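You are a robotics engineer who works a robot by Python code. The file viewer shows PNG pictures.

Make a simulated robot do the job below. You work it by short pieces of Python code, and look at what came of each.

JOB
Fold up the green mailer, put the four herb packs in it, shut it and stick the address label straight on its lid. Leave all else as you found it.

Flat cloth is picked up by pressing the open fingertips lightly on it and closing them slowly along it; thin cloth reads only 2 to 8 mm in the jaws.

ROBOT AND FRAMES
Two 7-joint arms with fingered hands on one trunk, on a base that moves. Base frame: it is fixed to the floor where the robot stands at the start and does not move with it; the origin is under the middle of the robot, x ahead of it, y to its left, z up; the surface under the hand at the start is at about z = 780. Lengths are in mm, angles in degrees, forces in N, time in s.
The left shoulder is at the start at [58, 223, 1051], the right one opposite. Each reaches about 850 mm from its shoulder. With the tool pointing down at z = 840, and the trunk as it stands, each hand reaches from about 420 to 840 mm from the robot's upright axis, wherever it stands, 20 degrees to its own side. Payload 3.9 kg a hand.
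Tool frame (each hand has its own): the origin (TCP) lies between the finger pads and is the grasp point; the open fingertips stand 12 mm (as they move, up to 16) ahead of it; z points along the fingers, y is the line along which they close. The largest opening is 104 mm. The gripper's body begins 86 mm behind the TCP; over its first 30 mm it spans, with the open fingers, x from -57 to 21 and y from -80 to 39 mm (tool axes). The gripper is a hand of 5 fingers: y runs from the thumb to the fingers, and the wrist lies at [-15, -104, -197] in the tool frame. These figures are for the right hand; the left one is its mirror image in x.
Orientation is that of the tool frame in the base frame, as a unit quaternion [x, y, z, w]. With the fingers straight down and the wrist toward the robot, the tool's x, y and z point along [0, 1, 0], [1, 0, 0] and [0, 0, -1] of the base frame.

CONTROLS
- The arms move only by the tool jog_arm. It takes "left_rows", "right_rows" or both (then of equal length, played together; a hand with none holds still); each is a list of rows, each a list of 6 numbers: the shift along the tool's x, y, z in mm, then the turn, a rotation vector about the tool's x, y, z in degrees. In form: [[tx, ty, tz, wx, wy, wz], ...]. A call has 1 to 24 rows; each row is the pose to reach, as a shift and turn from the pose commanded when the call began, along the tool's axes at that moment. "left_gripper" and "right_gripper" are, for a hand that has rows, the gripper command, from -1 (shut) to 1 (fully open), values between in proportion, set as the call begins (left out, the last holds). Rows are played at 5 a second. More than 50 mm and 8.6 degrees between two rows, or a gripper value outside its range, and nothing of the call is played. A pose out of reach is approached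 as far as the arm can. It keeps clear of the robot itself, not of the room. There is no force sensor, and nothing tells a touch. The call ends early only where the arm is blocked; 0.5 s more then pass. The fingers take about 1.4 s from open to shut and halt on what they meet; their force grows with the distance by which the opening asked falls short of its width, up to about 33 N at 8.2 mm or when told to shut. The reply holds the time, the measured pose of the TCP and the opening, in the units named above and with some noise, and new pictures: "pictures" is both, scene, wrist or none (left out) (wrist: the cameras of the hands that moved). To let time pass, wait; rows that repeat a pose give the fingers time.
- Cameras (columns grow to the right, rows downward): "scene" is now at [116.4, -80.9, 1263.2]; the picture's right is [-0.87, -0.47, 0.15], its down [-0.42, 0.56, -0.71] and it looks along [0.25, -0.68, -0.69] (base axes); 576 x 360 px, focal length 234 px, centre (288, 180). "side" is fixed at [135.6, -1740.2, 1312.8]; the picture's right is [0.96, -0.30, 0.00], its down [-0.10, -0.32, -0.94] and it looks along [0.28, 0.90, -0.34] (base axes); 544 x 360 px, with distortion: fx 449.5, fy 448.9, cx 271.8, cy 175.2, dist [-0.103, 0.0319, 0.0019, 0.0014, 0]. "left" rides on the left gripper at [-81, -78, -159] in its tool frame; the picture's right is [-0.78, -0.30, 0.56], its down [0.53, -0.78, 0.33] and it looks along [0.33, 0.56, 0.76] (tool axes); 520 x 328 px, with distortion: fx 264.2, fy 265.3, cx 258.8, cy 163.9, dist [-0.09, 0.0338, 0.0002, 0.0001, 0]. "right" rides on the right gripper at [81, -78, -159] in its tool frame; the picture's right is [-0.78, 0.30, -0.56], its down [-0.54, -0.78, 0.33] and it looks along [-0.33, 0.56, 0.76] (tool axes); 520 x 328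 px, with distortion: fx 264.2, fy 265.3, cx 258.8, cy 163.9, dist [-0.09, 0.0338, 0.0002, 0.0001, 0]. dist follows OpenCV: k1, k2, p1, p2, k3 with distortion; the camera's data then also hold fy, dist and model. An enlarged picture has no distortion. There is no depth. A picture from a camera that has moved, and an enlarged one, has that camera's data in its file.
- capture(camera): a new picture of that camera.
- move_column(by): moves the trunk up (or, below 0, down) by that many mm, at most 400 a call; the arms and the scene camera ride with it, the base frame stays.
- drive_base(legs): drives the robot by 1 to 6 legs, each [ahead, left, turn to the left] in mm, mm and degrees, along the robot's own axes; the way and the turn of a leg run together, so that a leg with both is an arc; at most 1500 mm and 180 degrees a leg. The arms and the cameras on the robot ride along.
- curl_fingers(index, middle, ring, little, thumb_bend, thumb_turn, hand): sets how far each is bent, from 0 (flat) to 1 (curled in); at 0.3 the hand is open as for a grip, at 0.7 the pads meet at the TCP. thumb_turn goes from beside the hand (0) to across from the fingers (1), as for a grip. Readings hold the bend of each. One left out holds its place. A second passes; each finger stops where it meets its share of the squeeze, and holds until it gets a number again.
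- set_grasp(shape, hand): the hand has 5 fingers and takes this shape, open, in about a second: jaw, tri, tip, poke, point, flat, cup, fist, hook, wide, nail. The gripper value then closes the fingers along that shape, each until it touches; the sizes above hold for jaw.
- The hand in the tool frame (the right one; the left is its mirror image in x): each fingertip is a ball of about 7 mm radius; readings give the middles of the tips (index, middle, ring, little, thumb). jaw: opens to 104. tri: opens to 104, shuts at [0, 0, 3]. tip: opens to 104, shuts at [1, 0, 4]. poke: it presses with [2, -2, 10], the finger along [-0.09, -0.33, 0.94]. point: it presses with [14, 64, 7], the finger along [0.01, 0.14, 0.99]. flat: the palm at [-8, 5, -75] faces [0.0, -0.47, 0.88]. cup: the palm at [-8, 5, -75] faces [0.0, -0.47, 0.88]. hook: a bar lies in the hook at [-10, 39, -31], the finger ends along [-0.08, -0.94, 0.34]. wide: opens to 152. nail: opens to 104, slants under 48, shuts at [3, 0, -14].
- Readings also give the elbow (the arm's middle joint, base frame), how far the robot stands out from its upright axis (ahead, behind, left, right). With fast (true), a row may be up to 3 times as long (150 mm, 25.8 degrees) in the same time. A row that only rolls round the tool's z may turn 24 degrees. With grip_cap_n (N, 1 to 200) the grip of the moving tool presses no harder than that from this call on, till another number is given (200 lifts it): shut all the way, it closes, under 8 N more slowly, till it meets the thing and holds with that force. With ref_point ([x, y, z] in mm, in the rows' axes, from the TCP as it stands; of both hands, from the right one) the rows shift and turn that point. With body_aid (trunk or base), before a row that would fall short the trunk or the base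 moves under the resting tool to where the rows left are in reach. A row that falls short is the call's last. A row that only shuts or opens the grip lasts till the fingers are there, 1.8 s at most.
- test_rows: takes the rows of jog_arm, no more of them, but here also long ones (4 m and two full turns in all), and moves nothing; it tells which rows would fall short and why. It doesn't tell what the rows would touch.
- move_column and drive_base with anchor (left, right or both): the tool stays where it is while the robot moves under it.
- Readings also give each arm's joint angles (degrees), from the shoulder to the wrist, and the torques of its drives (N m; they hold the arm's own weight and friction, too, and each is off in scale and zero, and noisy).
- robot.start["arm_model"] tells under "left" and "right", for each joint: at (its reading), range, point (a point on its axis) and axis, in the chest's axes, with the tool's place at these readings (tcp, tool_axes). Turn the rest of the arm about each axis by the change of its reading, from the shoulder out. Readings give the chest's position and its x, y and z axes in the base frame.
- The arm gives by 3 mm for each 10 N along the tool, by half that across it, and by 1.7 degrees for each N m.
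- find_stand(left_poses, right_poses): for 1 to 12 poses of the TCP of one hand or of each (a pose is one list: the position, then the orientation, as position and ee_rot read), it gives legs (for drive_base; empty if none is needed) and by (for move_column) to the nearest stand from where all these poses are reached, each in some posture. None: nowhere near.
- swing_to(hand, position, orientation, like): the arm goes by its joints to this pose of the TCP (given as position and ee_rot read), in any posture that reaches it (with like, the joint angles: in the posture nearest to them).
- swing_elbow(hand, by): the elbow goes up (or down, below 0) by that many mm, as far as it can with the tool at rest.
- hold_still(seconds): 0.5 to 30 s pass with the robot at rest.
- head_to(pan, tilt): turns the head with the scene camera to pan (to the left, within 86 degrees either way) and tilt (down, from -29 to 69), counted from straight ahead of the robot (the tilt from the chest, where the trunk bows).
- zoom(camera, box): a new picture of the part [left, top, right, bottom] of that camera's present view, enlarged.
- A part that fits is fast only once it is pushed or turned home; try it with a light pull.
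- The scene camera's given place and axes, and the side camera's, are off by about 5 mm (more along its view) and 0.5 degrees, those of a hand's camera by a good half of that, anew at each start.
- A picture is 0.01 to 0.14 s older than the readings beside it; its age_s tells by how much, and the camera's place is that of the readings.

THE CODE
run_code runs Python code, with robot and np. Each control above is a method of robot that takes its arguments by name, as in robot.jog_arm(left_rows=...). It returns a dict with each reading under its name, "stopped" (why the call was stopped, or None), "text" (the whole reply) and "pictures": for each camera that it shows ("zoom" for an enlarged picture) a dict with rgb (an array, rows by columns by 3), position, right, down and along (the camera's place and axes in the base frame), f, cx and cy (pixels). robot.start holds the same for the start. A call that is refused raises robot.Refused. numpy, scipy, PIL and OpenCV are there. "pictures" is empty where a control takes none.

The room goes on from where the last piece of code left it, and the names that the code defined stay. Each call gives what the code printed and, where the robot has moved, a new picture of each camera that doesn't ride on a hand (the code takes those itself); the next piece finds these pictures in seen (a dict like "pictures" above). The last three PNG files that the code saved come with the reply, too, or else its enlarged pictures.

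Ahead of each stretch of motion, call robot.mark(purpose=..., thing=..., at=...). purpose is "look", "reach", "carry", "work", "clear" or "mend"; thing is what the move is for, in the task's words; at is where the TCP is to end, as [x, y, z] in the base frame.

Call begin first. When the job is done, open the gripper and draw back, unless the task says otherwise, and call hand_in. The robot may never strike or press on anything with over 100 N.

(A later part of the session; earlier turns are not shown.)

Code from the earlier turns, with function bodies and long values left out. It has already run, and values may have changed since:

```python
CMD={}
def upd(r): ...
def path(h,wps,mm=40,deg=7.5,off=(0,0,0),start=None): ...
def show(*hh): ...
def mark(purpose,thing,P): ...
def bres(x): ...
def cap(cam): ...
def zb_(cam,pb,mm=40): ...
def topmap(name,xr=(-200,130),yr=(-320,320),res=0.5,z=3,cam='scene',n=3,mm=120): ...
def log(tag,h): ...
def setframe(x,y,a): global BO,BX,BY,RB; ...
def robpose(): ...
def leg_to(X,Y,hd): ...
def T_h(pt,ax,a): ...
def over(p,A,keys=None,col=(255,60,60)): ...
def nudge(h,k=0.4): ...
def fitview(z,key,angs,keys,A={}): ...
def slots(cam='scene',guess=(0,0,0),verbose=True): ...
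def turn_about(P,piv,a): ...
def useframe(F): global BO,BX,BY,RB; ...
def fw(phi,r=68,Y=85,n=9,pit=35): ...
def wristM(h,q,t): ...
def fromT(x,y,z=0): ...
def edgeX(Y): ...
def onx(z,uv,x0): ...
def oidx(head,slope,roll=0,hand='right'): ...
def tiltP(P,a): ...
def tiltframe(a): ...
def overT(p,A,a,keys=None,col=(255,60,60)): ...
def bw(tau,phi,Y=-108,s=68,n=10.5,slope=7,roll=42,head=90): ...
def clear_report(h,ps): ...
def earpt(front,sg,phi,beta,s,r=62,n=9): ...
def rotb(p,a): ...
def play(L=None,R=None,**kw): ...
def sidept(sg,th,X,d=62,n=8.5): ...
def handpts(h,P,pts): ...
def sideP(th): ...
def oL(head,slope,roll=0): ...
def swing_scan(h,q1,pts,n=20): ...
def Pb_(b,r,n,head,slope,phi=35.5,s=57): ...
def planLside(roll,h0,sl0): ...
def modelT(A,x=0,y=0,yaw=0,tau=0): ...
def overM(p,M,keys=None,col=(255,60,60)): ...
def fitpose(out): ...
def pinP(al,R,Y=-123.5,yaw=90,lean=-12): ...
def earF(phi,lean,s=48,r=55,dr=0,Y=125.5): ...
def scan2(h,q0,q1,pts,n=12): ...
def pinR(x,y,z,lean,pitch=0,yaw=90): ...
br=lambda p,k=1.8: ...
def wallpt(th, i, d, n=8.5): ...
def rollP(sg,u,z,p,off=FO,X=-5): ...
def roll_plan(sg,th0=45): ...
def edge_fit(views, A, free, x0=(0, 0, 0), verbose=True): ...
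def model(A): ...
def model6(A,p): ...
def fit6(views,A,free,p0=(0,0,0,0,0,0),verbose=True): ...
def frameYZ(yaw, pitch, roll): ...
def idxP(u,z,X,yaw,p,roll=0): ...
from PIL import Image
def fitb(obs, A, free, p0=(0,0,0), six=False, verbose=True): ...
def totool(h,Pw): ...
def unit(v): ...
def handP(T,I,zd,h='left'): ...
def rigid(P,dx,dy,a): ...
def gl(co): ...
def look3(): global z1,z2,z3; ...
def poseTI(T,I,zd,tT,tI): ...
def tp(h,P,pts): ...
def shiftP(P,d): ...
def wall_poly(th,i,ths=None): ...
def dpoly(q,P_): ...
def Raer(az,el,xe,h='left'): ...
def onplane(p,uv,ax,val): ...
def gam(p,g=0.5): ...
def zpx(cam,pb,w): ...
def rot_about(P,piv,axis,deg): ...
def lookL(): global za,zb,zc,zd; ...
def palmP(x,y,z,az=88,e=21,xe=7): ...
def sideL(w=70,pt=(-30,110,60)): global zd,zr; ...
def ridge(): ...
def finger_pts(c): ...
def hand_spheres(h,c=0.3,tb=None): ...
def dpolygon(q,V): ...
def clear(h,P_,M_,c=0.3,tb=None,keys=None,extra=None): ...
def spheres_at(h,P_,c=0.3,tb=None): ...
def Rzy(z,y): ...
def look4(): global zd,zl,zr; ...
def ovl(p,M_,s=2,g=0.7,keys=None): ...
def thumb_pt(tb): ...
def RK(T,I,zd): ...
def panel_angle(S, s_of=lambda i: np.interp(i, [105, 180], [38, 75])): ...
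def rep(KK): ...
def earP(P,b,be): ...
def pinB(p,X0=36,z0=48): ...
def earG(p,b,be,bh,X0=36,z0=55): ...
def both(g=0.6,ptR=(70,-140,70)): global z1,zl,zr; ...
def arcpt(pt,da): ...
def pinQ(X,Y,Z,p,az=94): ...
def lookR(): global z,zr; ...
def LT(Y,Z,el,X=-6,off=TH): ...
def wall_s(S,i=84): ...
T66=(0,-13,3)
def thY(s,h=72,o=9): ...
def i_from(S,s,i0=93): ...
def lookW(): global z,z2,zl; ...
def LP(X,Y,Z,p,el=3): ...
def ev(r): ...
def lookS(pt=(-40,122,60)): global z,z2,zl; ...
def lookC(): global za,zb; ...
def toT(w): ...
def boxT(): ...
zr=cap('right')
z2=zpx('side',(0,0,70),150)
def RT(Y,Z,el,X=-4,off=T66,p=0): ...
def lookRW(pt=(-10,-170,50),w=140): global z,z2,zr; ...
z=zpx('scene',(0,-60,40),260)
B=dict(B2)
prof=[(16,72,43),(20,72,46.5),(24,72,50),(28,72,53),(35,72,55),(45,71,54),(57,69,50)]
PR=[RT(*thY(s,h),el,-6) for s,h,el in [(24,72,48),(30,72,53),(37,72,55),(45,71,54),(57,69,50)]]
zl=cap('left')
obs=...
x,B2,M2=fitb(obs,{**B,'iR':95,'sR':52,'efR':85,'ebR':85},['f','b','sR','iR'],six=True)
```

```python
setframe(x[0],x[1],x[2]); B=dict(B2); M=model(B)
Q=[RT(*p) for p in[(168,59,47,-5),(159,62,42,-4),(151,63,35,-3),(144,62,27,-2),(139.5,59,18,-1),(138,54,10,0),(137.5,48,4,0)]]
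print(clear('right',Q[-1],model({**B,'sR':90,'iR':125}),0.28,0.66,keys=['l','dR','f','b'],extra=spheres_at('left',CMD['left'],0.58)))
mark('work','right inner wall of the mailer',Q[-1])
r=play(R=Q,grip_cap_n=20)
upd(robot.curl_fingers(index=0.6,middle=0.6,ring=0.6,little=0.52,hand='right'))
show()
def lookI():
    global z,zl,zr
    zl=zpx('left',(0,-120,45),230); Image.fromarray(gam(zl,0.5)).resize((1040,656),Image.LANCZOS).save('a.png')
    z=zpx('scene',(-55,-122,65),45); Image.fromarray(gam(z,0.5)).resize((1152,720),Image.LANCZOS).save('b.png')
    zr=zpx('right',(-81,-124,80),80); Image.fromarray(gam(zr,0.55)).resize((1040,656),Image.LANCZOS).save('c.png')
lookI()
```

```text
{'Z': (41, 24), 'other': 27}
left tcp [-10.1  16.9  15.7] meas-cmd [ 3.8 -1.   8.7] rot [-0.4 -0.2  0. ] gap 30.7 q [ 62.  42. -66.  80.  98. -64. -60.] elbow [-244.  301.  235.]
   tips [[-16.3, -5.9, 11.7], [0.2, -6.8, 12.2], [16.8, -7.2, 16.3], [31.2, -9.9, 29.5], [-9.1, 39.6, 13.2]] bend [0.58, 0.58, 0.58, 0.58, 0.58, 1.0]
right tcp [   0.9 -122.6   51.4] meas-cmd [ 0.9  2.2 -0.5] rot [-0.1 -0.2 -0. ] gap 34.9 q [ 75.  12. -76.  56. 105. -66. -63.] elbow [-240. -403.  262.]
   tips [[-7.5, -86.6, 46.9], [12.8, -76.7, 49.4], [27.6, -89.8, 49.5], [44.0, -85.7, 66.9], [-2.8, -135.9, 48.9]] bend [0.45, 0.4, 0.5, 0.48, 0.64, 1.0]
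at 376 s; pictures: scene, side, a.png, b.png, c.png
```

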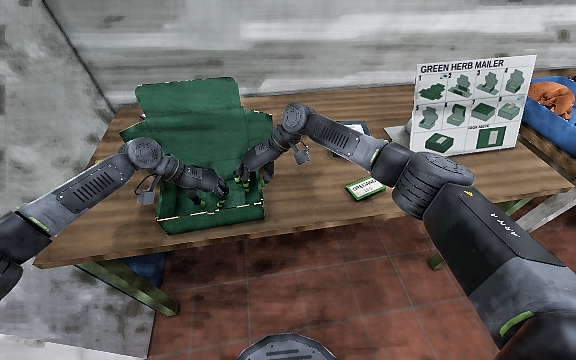

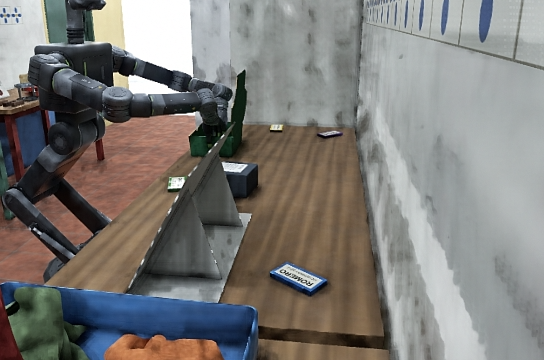

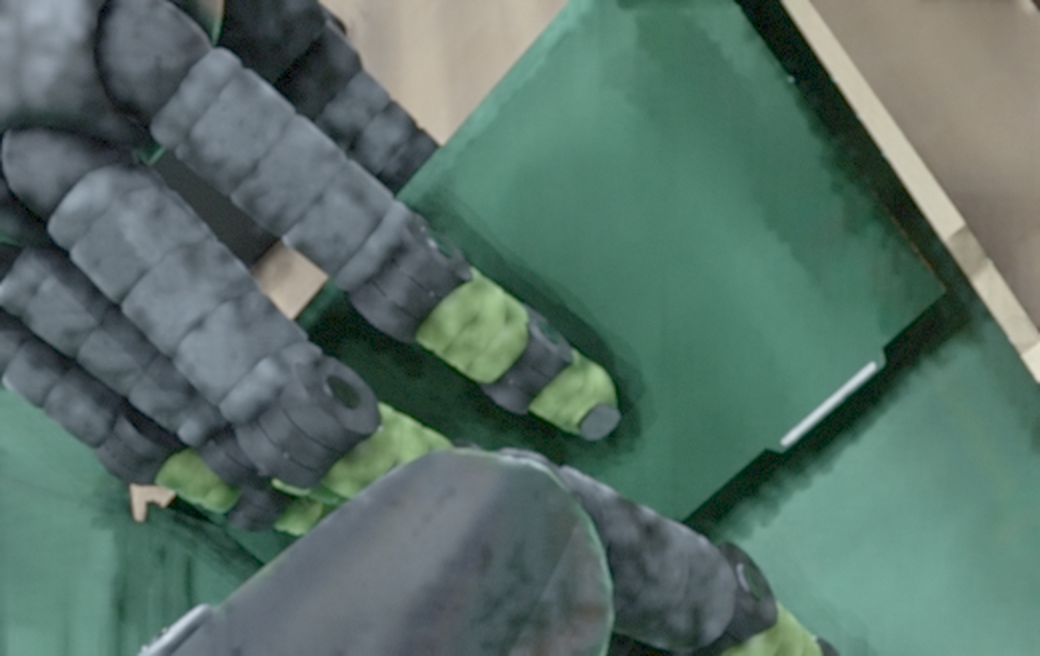

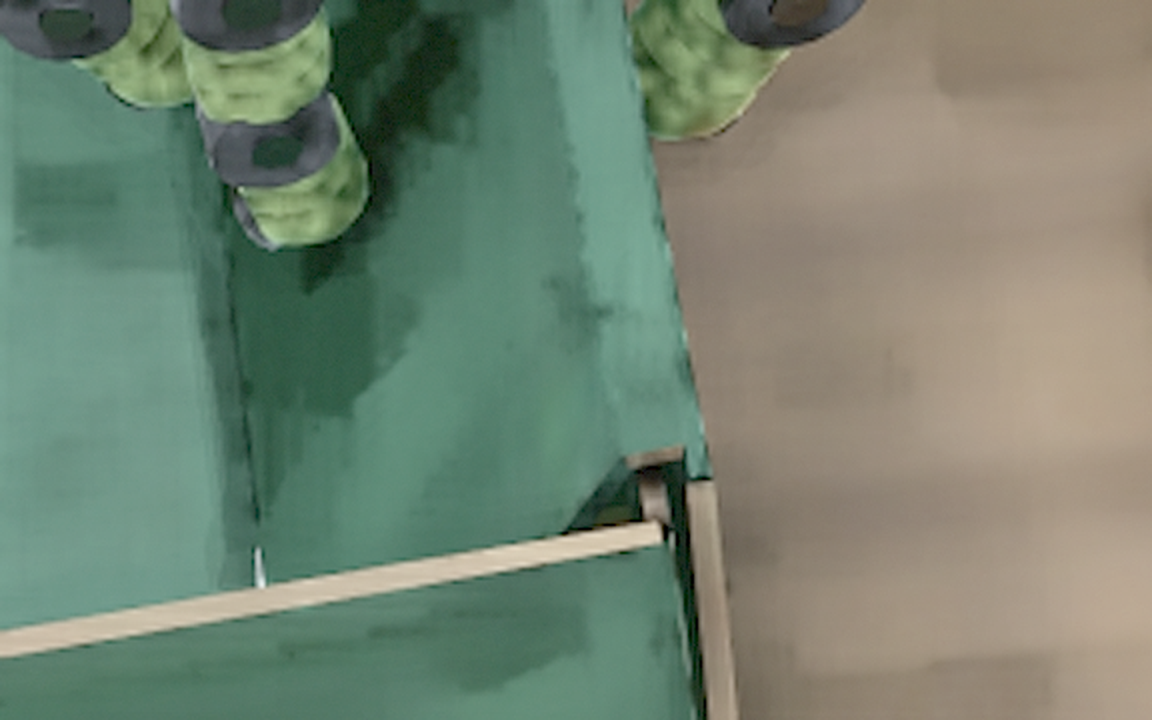

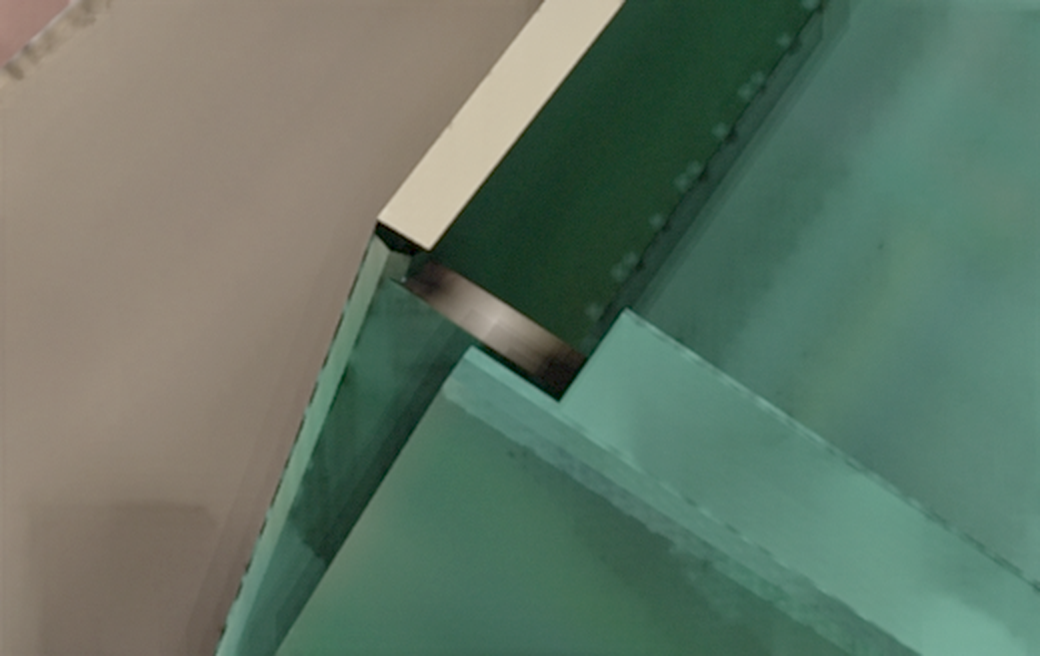

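```python
upd(robot.curl_fingers(index=0.72,middle=0.72,ring=0.72,little=0.62,hand='right'))
r=play(R=[shiftP(CMD['right'],(0,0,-5)),shiftP(CMD['right'],(0,0,-10)),shiftP(CMD['right'],(0,0,-15))]); ev(r)
show('right'); lookI()
```

```text
EVENTS []
right tcp [  -0. -118.   49.] meas-cmd [-0.   6.8 12.1] rot [ 0.7 -0.7  0.4] gap 16.2 q [ 75.  11. -78.  56. 107. -64. -64.] elbow [-239. -401.  256.]
   tips [[-8.9, -104.5, 47.0], [11.2, -104.3, 46.3], [30.2, -105.8, 51.9], [42.6, -99.2, 63.0], [0.5, -134.4, 42.8]] bend [0.66, 0.66, 0.67, 0.62, 0.68, 1.0]
at 378 s; pictures: scene, side, a.png, b.png, c.png
```

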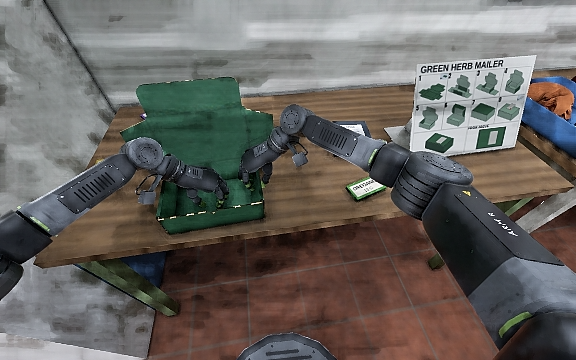

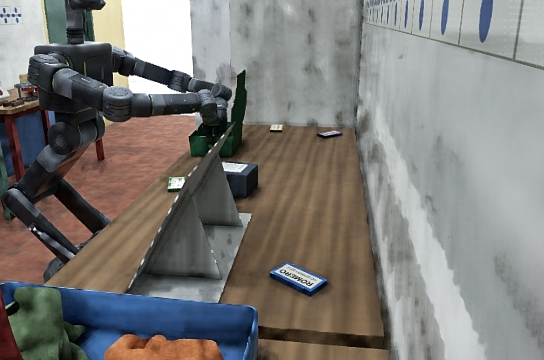

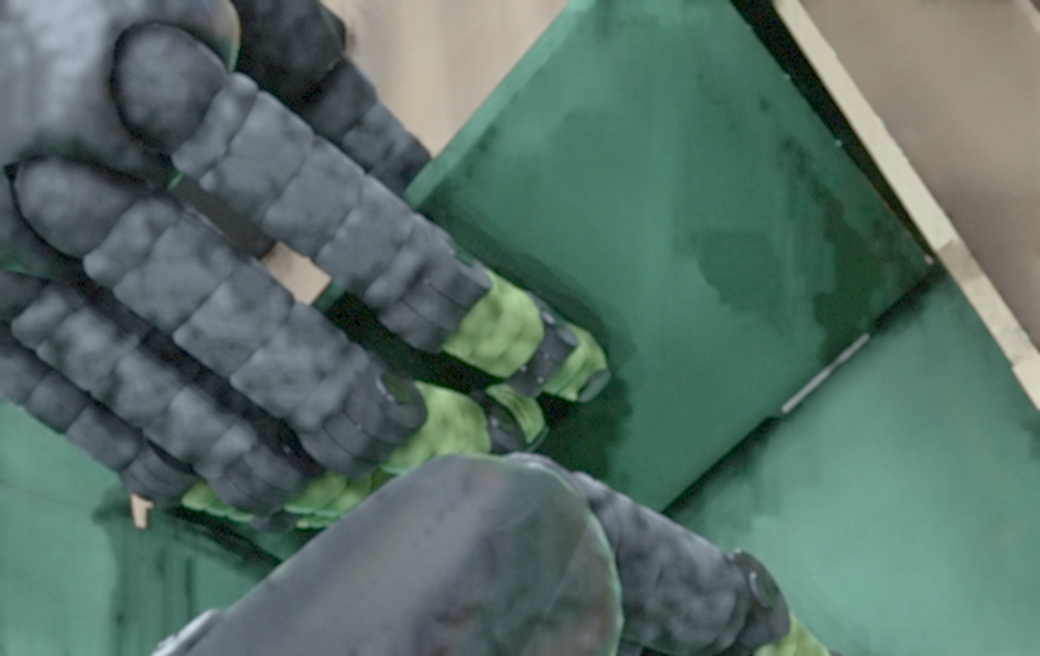

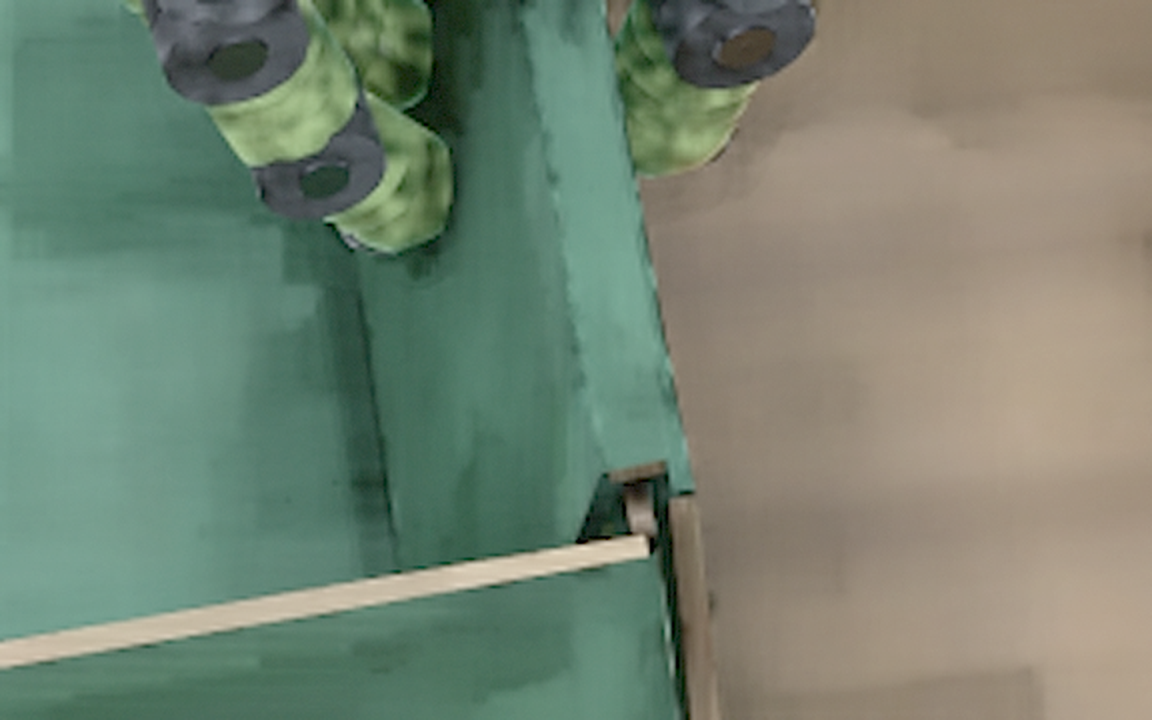

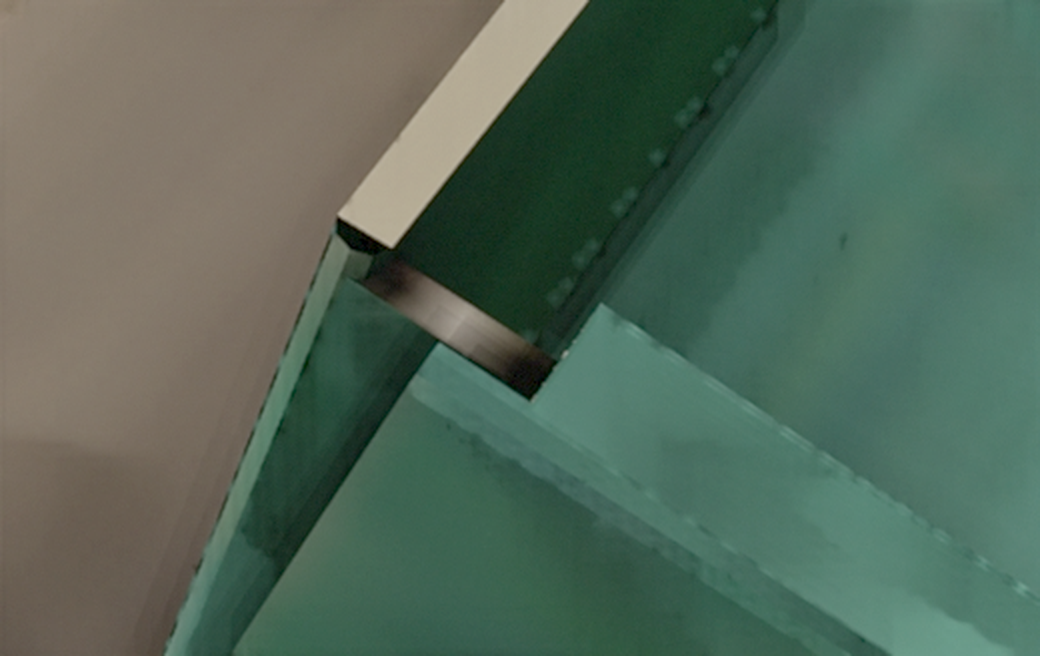

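```python
r=play(R=[shiftP(CMD['right'],(0,0,7)),shiftP(CMD['right'],(0,0,13)),shiftP(CMD['right'],(0,0,16)),shiftP(CMD['right'],(0,0,16))]); ev(r)
show('right'); lookI()
```

```text
EVENTS []
right tcp [  -1.  -122.9   50.8] meas-cmd [-1.   1.8 -2.1] rot [-0.1 -0.2  0.4] gap 15.9 q [ 76.  12. -78.  57. 106. -65. -63.] elbow [-242. -404.  261.]
   tips [[-9.2, -108.0, 48.4], [11.5, -107.9, 47.9], [29.3, -109.4, 52.2], [41.7, -104.0, 64.1], [-0.9, -137.2, 46.0]] bend [0.64, 0.64, 0.66, 0.62, 0.68, 1.0]
at 379 s; pictures: scene, side, a.png, b.png, c.png
```

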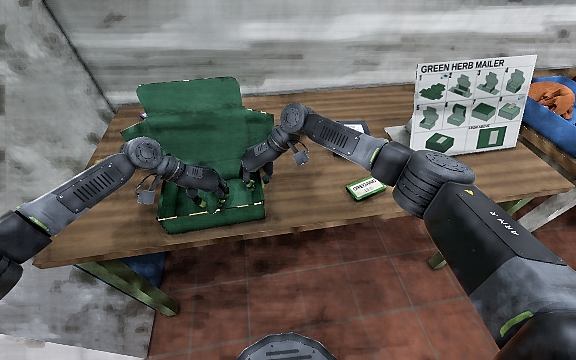

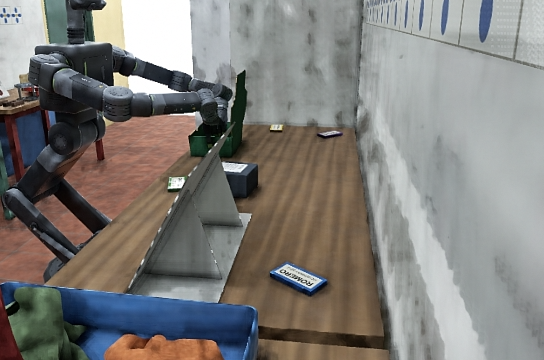

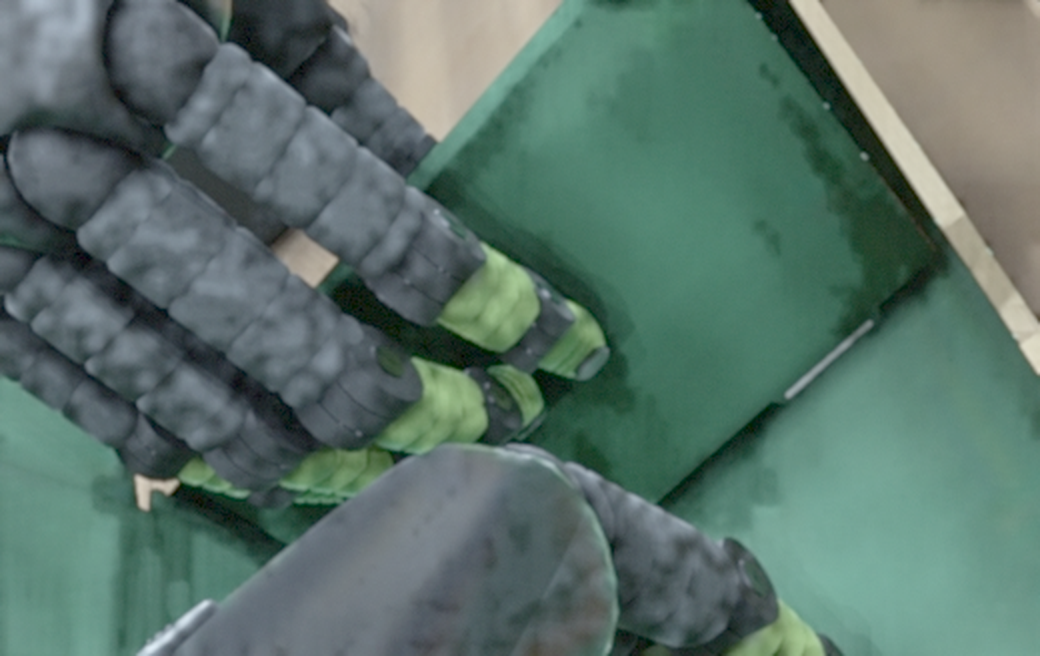

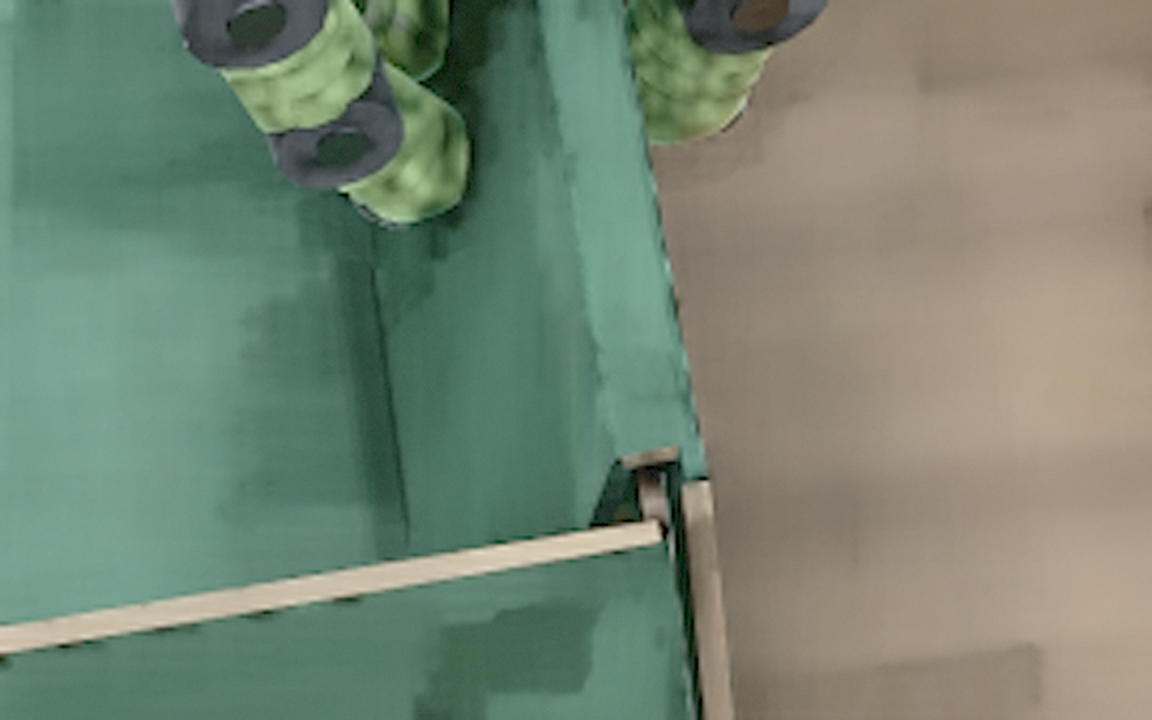

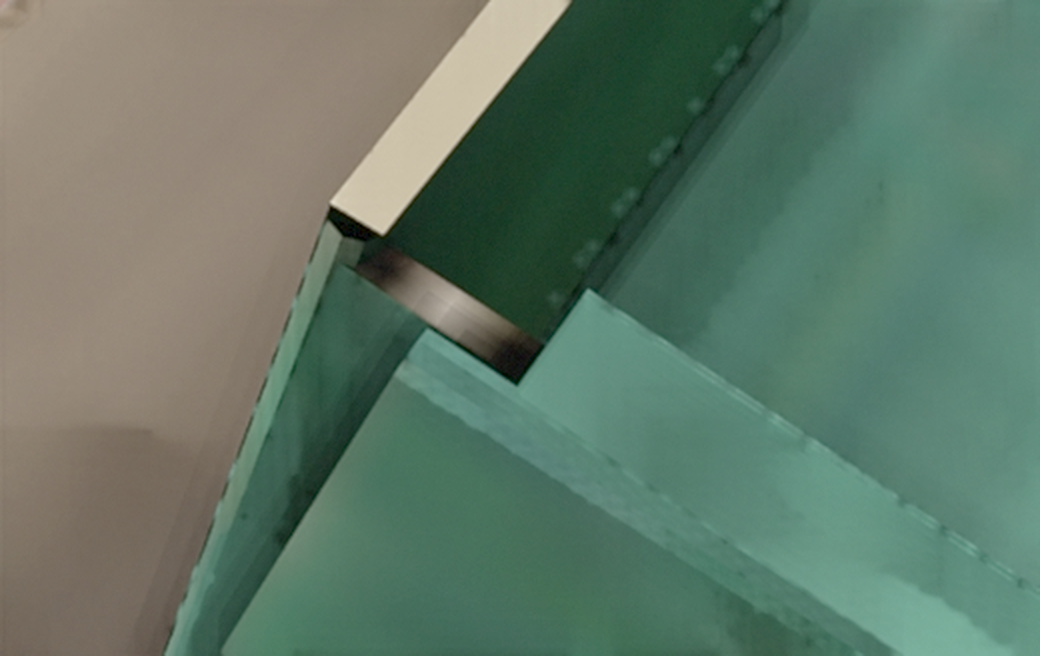

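```python
upd(robot.curl_fingers(index=0.52,middle=0.52,ring=0.52,little=0.45,hand='right'))
Rlow=RT(137,20,2,0)
r=play(R=path('right',[Rlow],mm=10),grip_cap_n=200)
show('right')
upd(robot.curl_fingers(index=0.72,middle=0.72,ring=0.72,little=0.6,hand='right'))
r=play(R=[shiftP(Rlow,(0,0,1))]); ev(r)
show('right'); lookI()
```

```text
right tcp [   1.6 -126.9   25.1] meas-cmd [ 1.6 -2.8  1.6] rot [-0.2 -0.2 -0.1] gap 26.2 q [ 74.  10. -78.  54. 104. -64. -64.] elbow [-242. -396.  256.]
   tips [[-8.1, -96.3, 22.6], [15.1, -94.7, 21.4], [32.1, -94.5, 27.5], [45.3, -86.6, 38.3], [2.2, -136.6, 23.2]] bend [0.52, 0.51, 0.51, 0.45, 0.64, 1.0]
EVENTS []
right tcp [  -0.3 -120.6   26.1] meas-cmd [-0.3  3.5  1.6] rot [-0.1 -0.1  0.6] gap 21.4 q [ 74.  10. -78.  54. 104. -64. -64.] elbow [-240. -392.  254.]
   tips [[-5.0, -104.4, 21.2], [12.0, -105.2, 20.3], [27.4, -106.8, 25.1], [46.1, -81.9, 39.3], [1.4, -140.9, 20.6]] bend [0.61, 0.62, 0.65, 0.46, 0.66, 1.0]
at 384 s; pictures: scene, side, a.png, b.png, c.png
```

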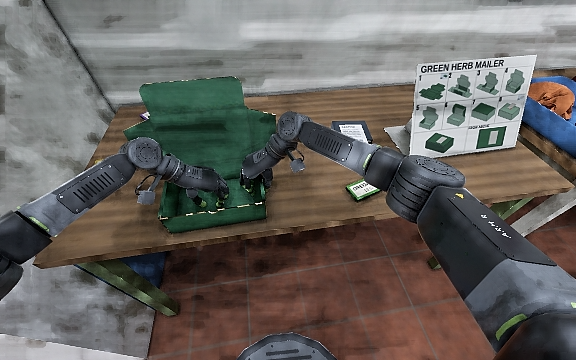

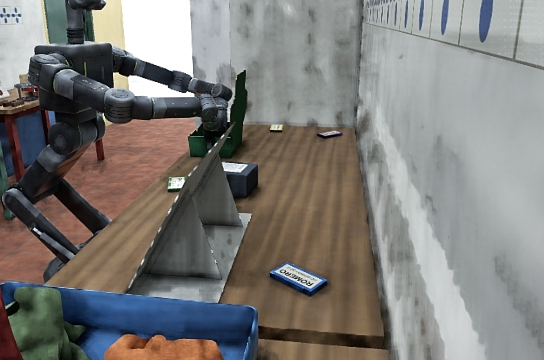

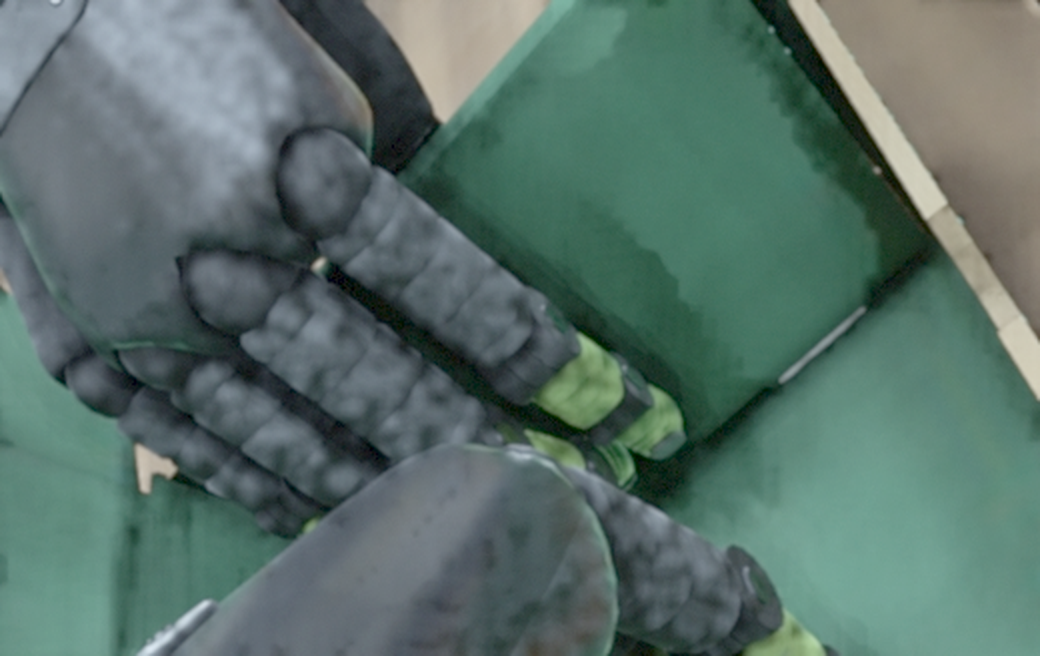

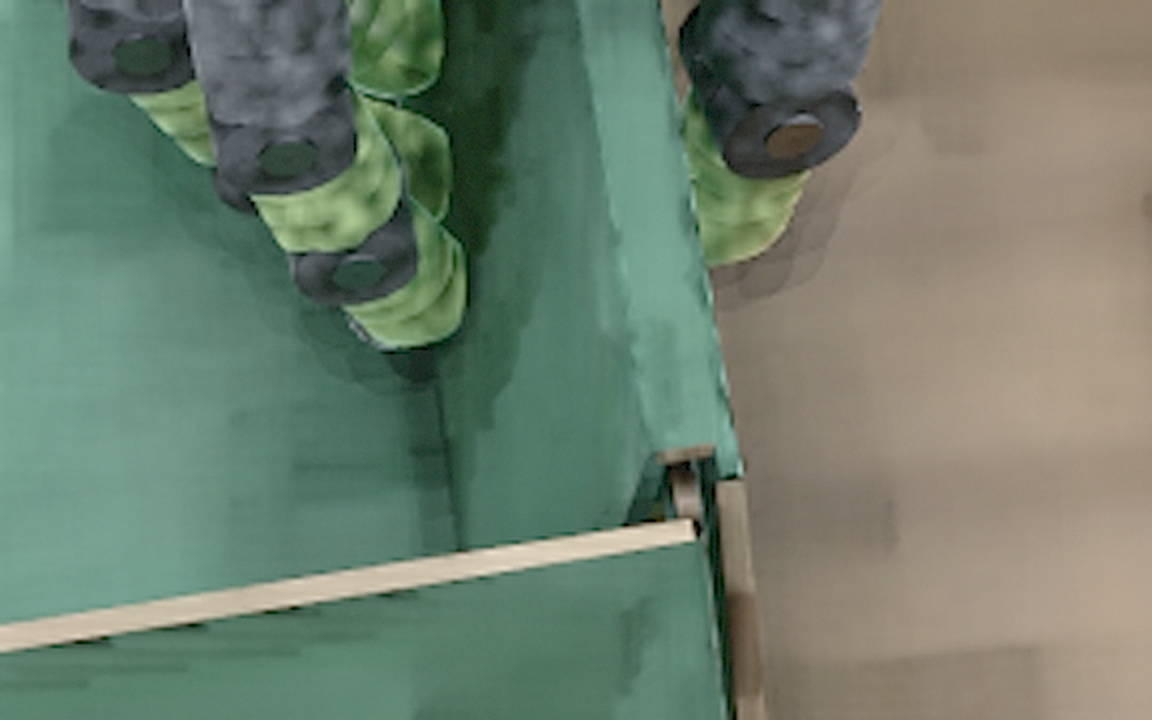

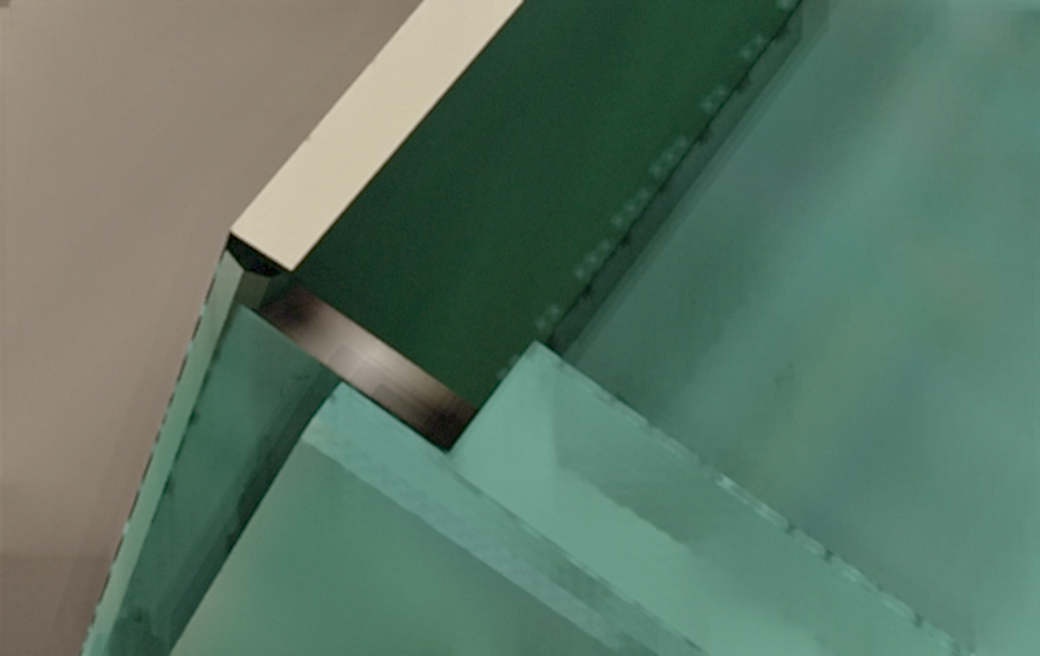

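```python
P0=CMD['right']
rows=[shiftP(rot_about(P0,(0,-123,21),(1,0,0),a),(0,0,dz)) for a,dz in[(3,1),(6,2),(9,3),(9,3)]]
r=play(R=rows); ev(r)
show(); lookI()
```

```text
EVENTS []
left tcp [-11.1  16.7  13.8] meas-cmd [ 2.8 -1.2  6.8] rot [-0.2 -0.2 -0.1] gap 31.4 q [ 62.  42. -66.  80.  98. -64. -60.] elbow [-242.  305.  234.]
   tips [[-18.1, -5.6, 10.1], [-0.8, -7.0, 10.2], [15.7, -7.5, 14.3], [30.2, -10.2, 27.5], [-9.9, 37.8, 11.0]] bend [0.59, 0.58, 0.58, 0.58, 0.59, 1.0]
right tcp [  -0.9 -124.8   26.7] meas-cmd [-0.9 -0.2 -0.5] rot [-0.2  0.2  0.4] gap 17.7 q [ 70.  12. -72.  53. 109. -64. -72.] elbow [-251. -404.  235.]
   tips [[-5.8, -109.3, 23.6], [11.4, -108.8, 23.3], [26.6, -110.6, 27.2], [45.8, -88.9, 45.4], [0.1, -140.3, 20.0]] bend [0.61, 0.63, 0.64, 0.46, 0.66, 1.0]
at 385 s; pictures: scene, side, a.png, b.png, c.png
```

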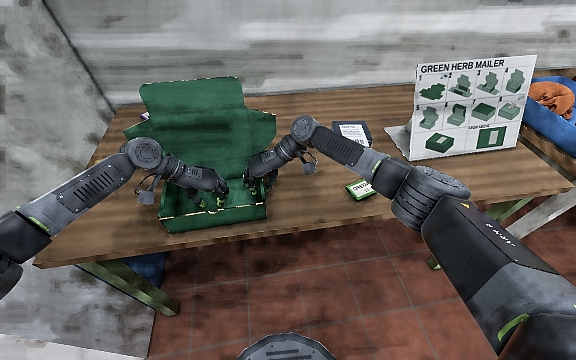

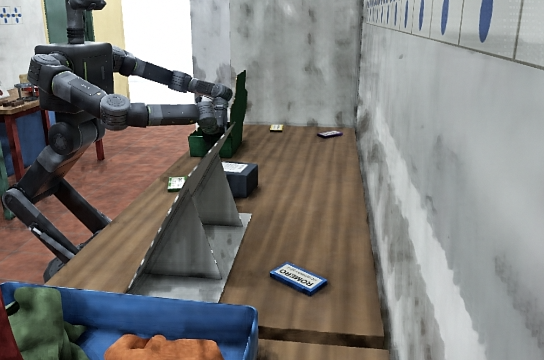

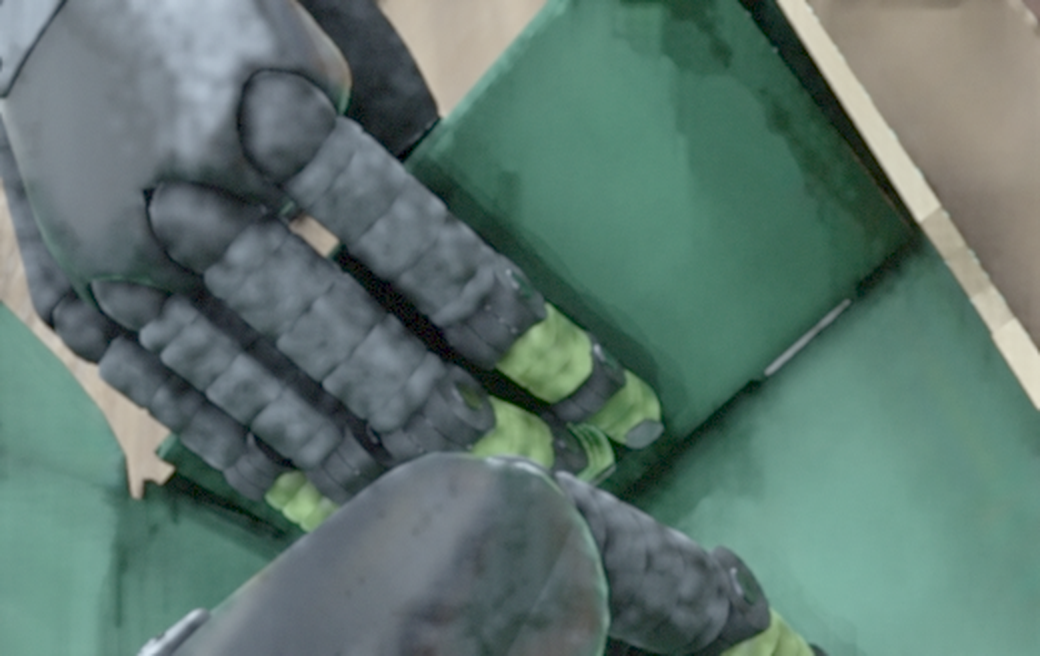

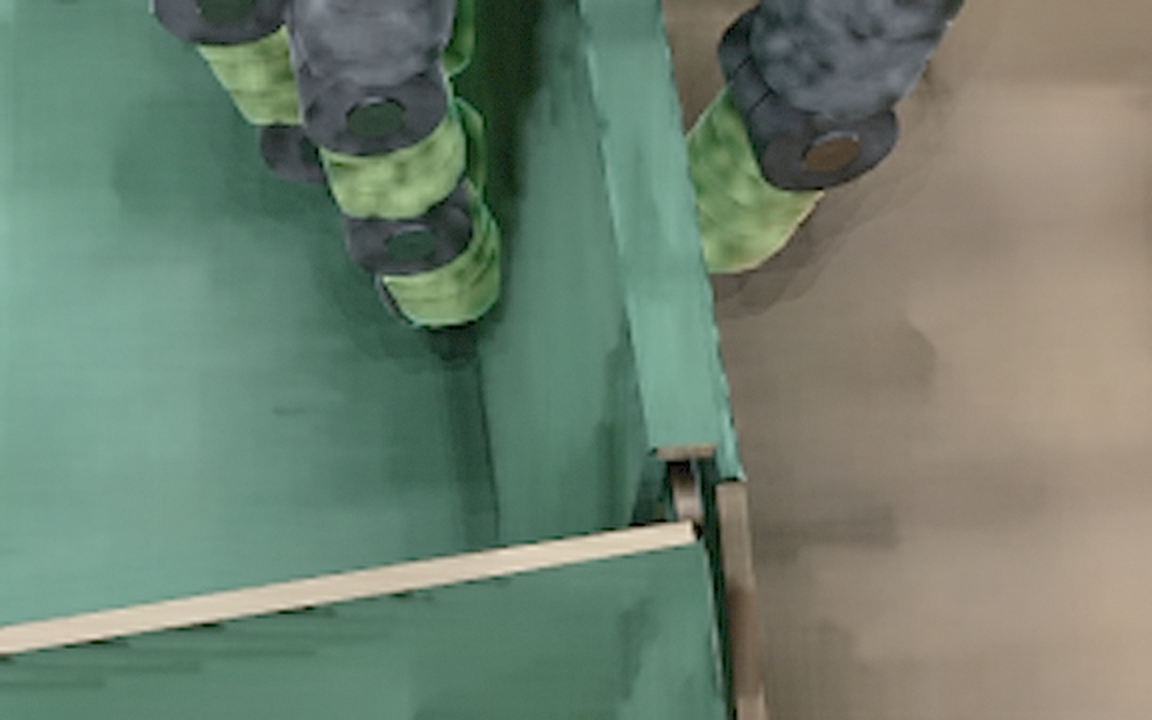

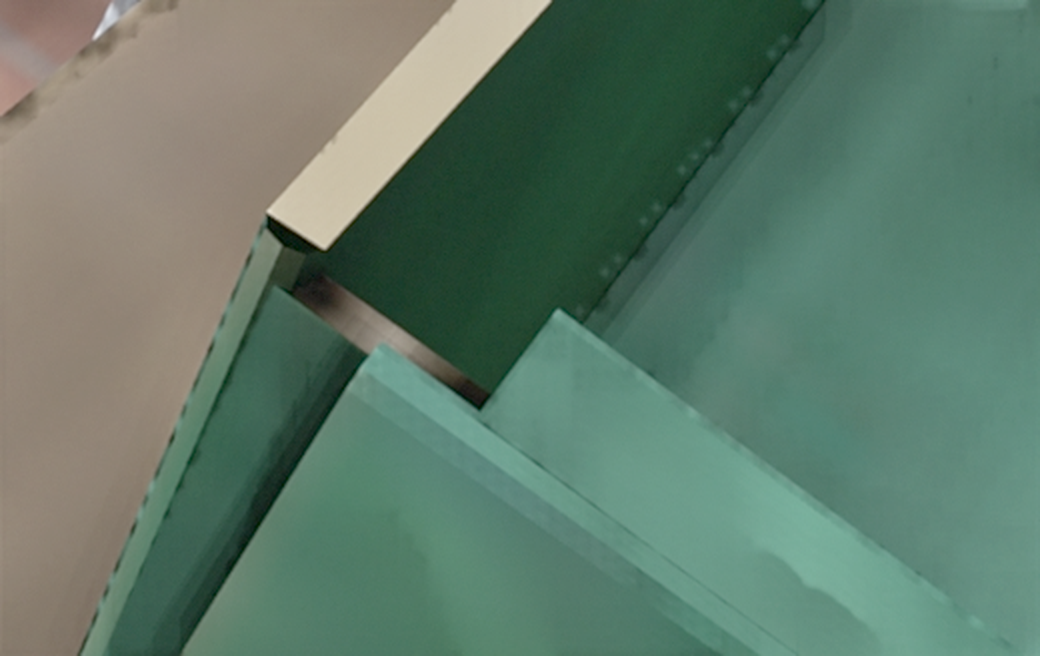

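```python
show('left','right')
lookI()
```

```text
left tcp [-11.1  16.7  13.8] meas-cmd [ 2.8 -1.2  6.8] rot [-0.2 -0.2 -0.1] gap 31.4 q [ 62.  42. -66.  80.  98. -64. -60.] elbow [-242.  305.  234.]
   tips [[-18.1, -5.6, 10.1], [-0.8, -7.0, 10.2], [15.7, -7.5, 14.3], [30.2, -10.2, 27.5], [-9.9, 37.8, 11.0]] bend [0.59, 0.58, 0.58, 0.58, 0.59, 1.0]
right tcp [  -0.9 -124.8   26.7] meas-cmd [-0.9 -0.2 -0.5] rot [-0.2  0.2  0.4] gap 17.7 q [ 70.  12. -72.  53. 109. -64. -72.] elbow [-251. -404.  235.]
   tips [[-5.8, -109.3, 23.6], [11.4, -108.8, 23.3], [26.6, -110.6, 27.2], [45.8, -88.9, 45.4], [0.1, -140.3, 20.0]] bend [0.61, 0.63, 0.64, 0.46, 0.66, 1.0]
at 385 s; pictures: a.png, b.png, c.png
```

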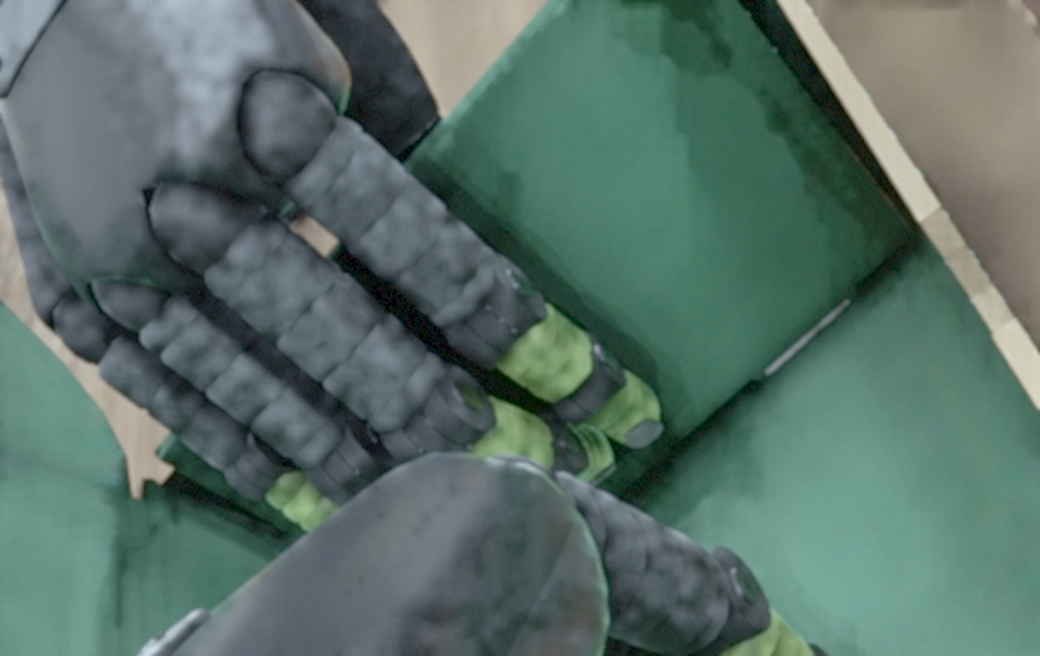

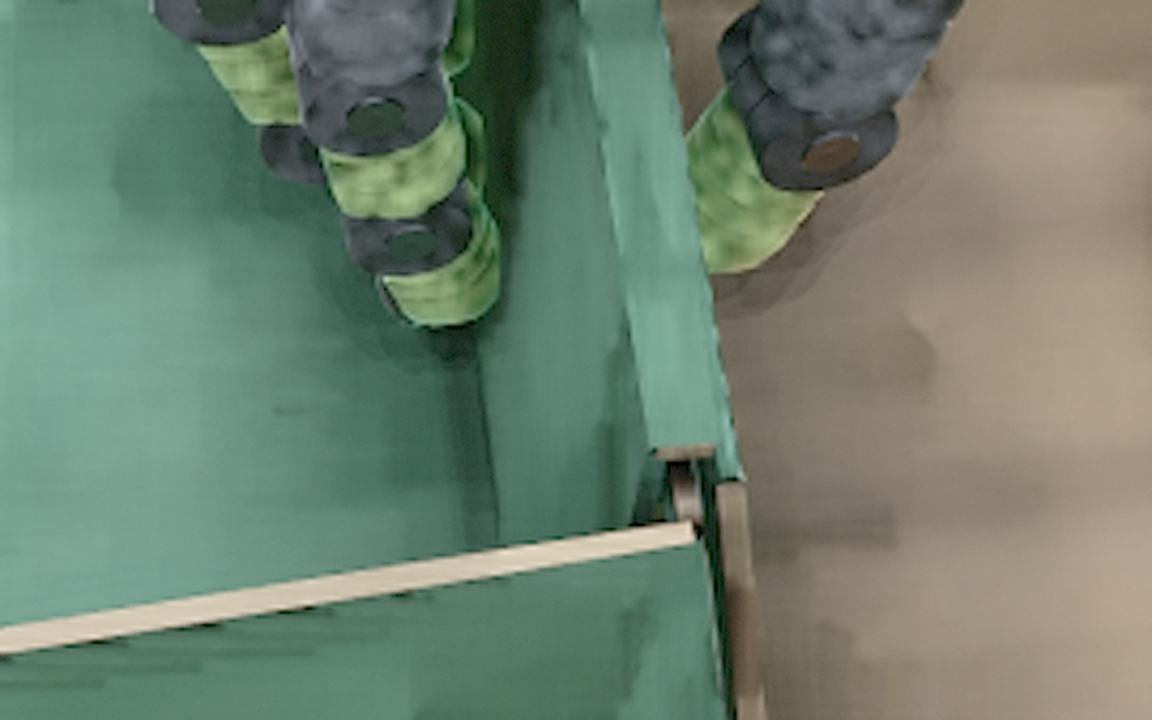

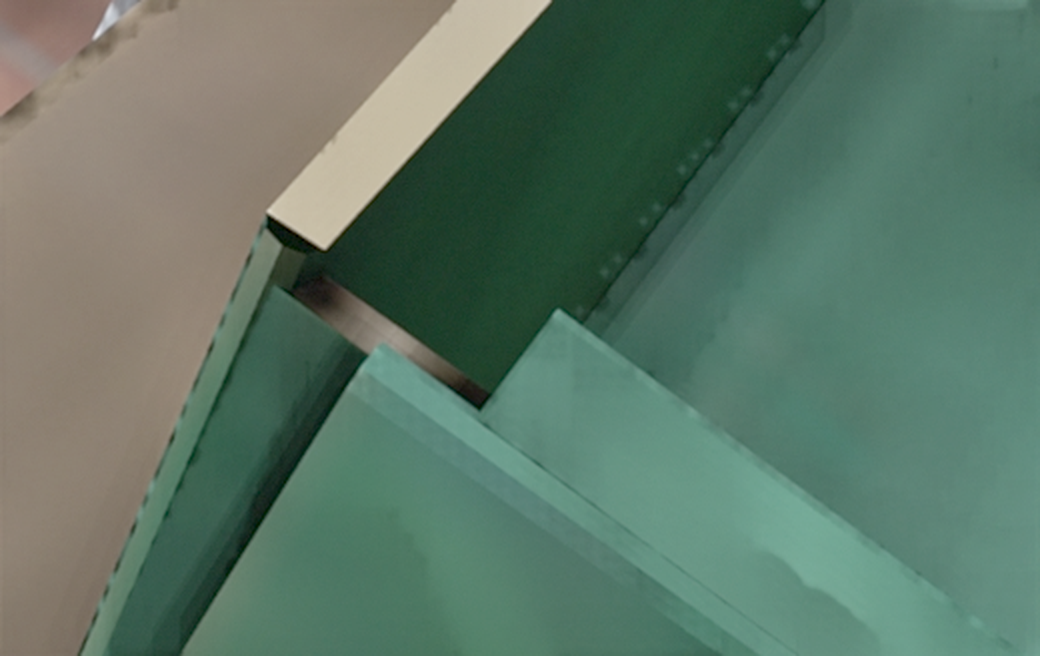

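```python
import inspect
mark('work','right inner wall of the mailer',CMD['right'])
r=upd(robot.curl_fingers(index=0.8,middle=0.8,ring=0.8,hand='right'))
show('right'); lookI()
```

```text
right tcp [  -0.6 -124.9   27.1] meas-cmd [-0.6 -0.3 -0.1] rot [-0.1  0.1  0.4] gap 7.2 q [ 70.  12. -72.  53. 109. -64. -71.] elbow [-252. -406.  239.]
   tips [[-6.9, -120.3, 25.9], [9.5, -121.0, 26.9], [27.4, -121.6, 30.7], [41.4, -103.1, 43.9], [-0.5, -140.7, 19.3]] bend [0.71, 0.72, 0.72, 0.59, 0.69, 1.0]
at 388 s; pictures: scene, side, a.png, b.png, c.png
```

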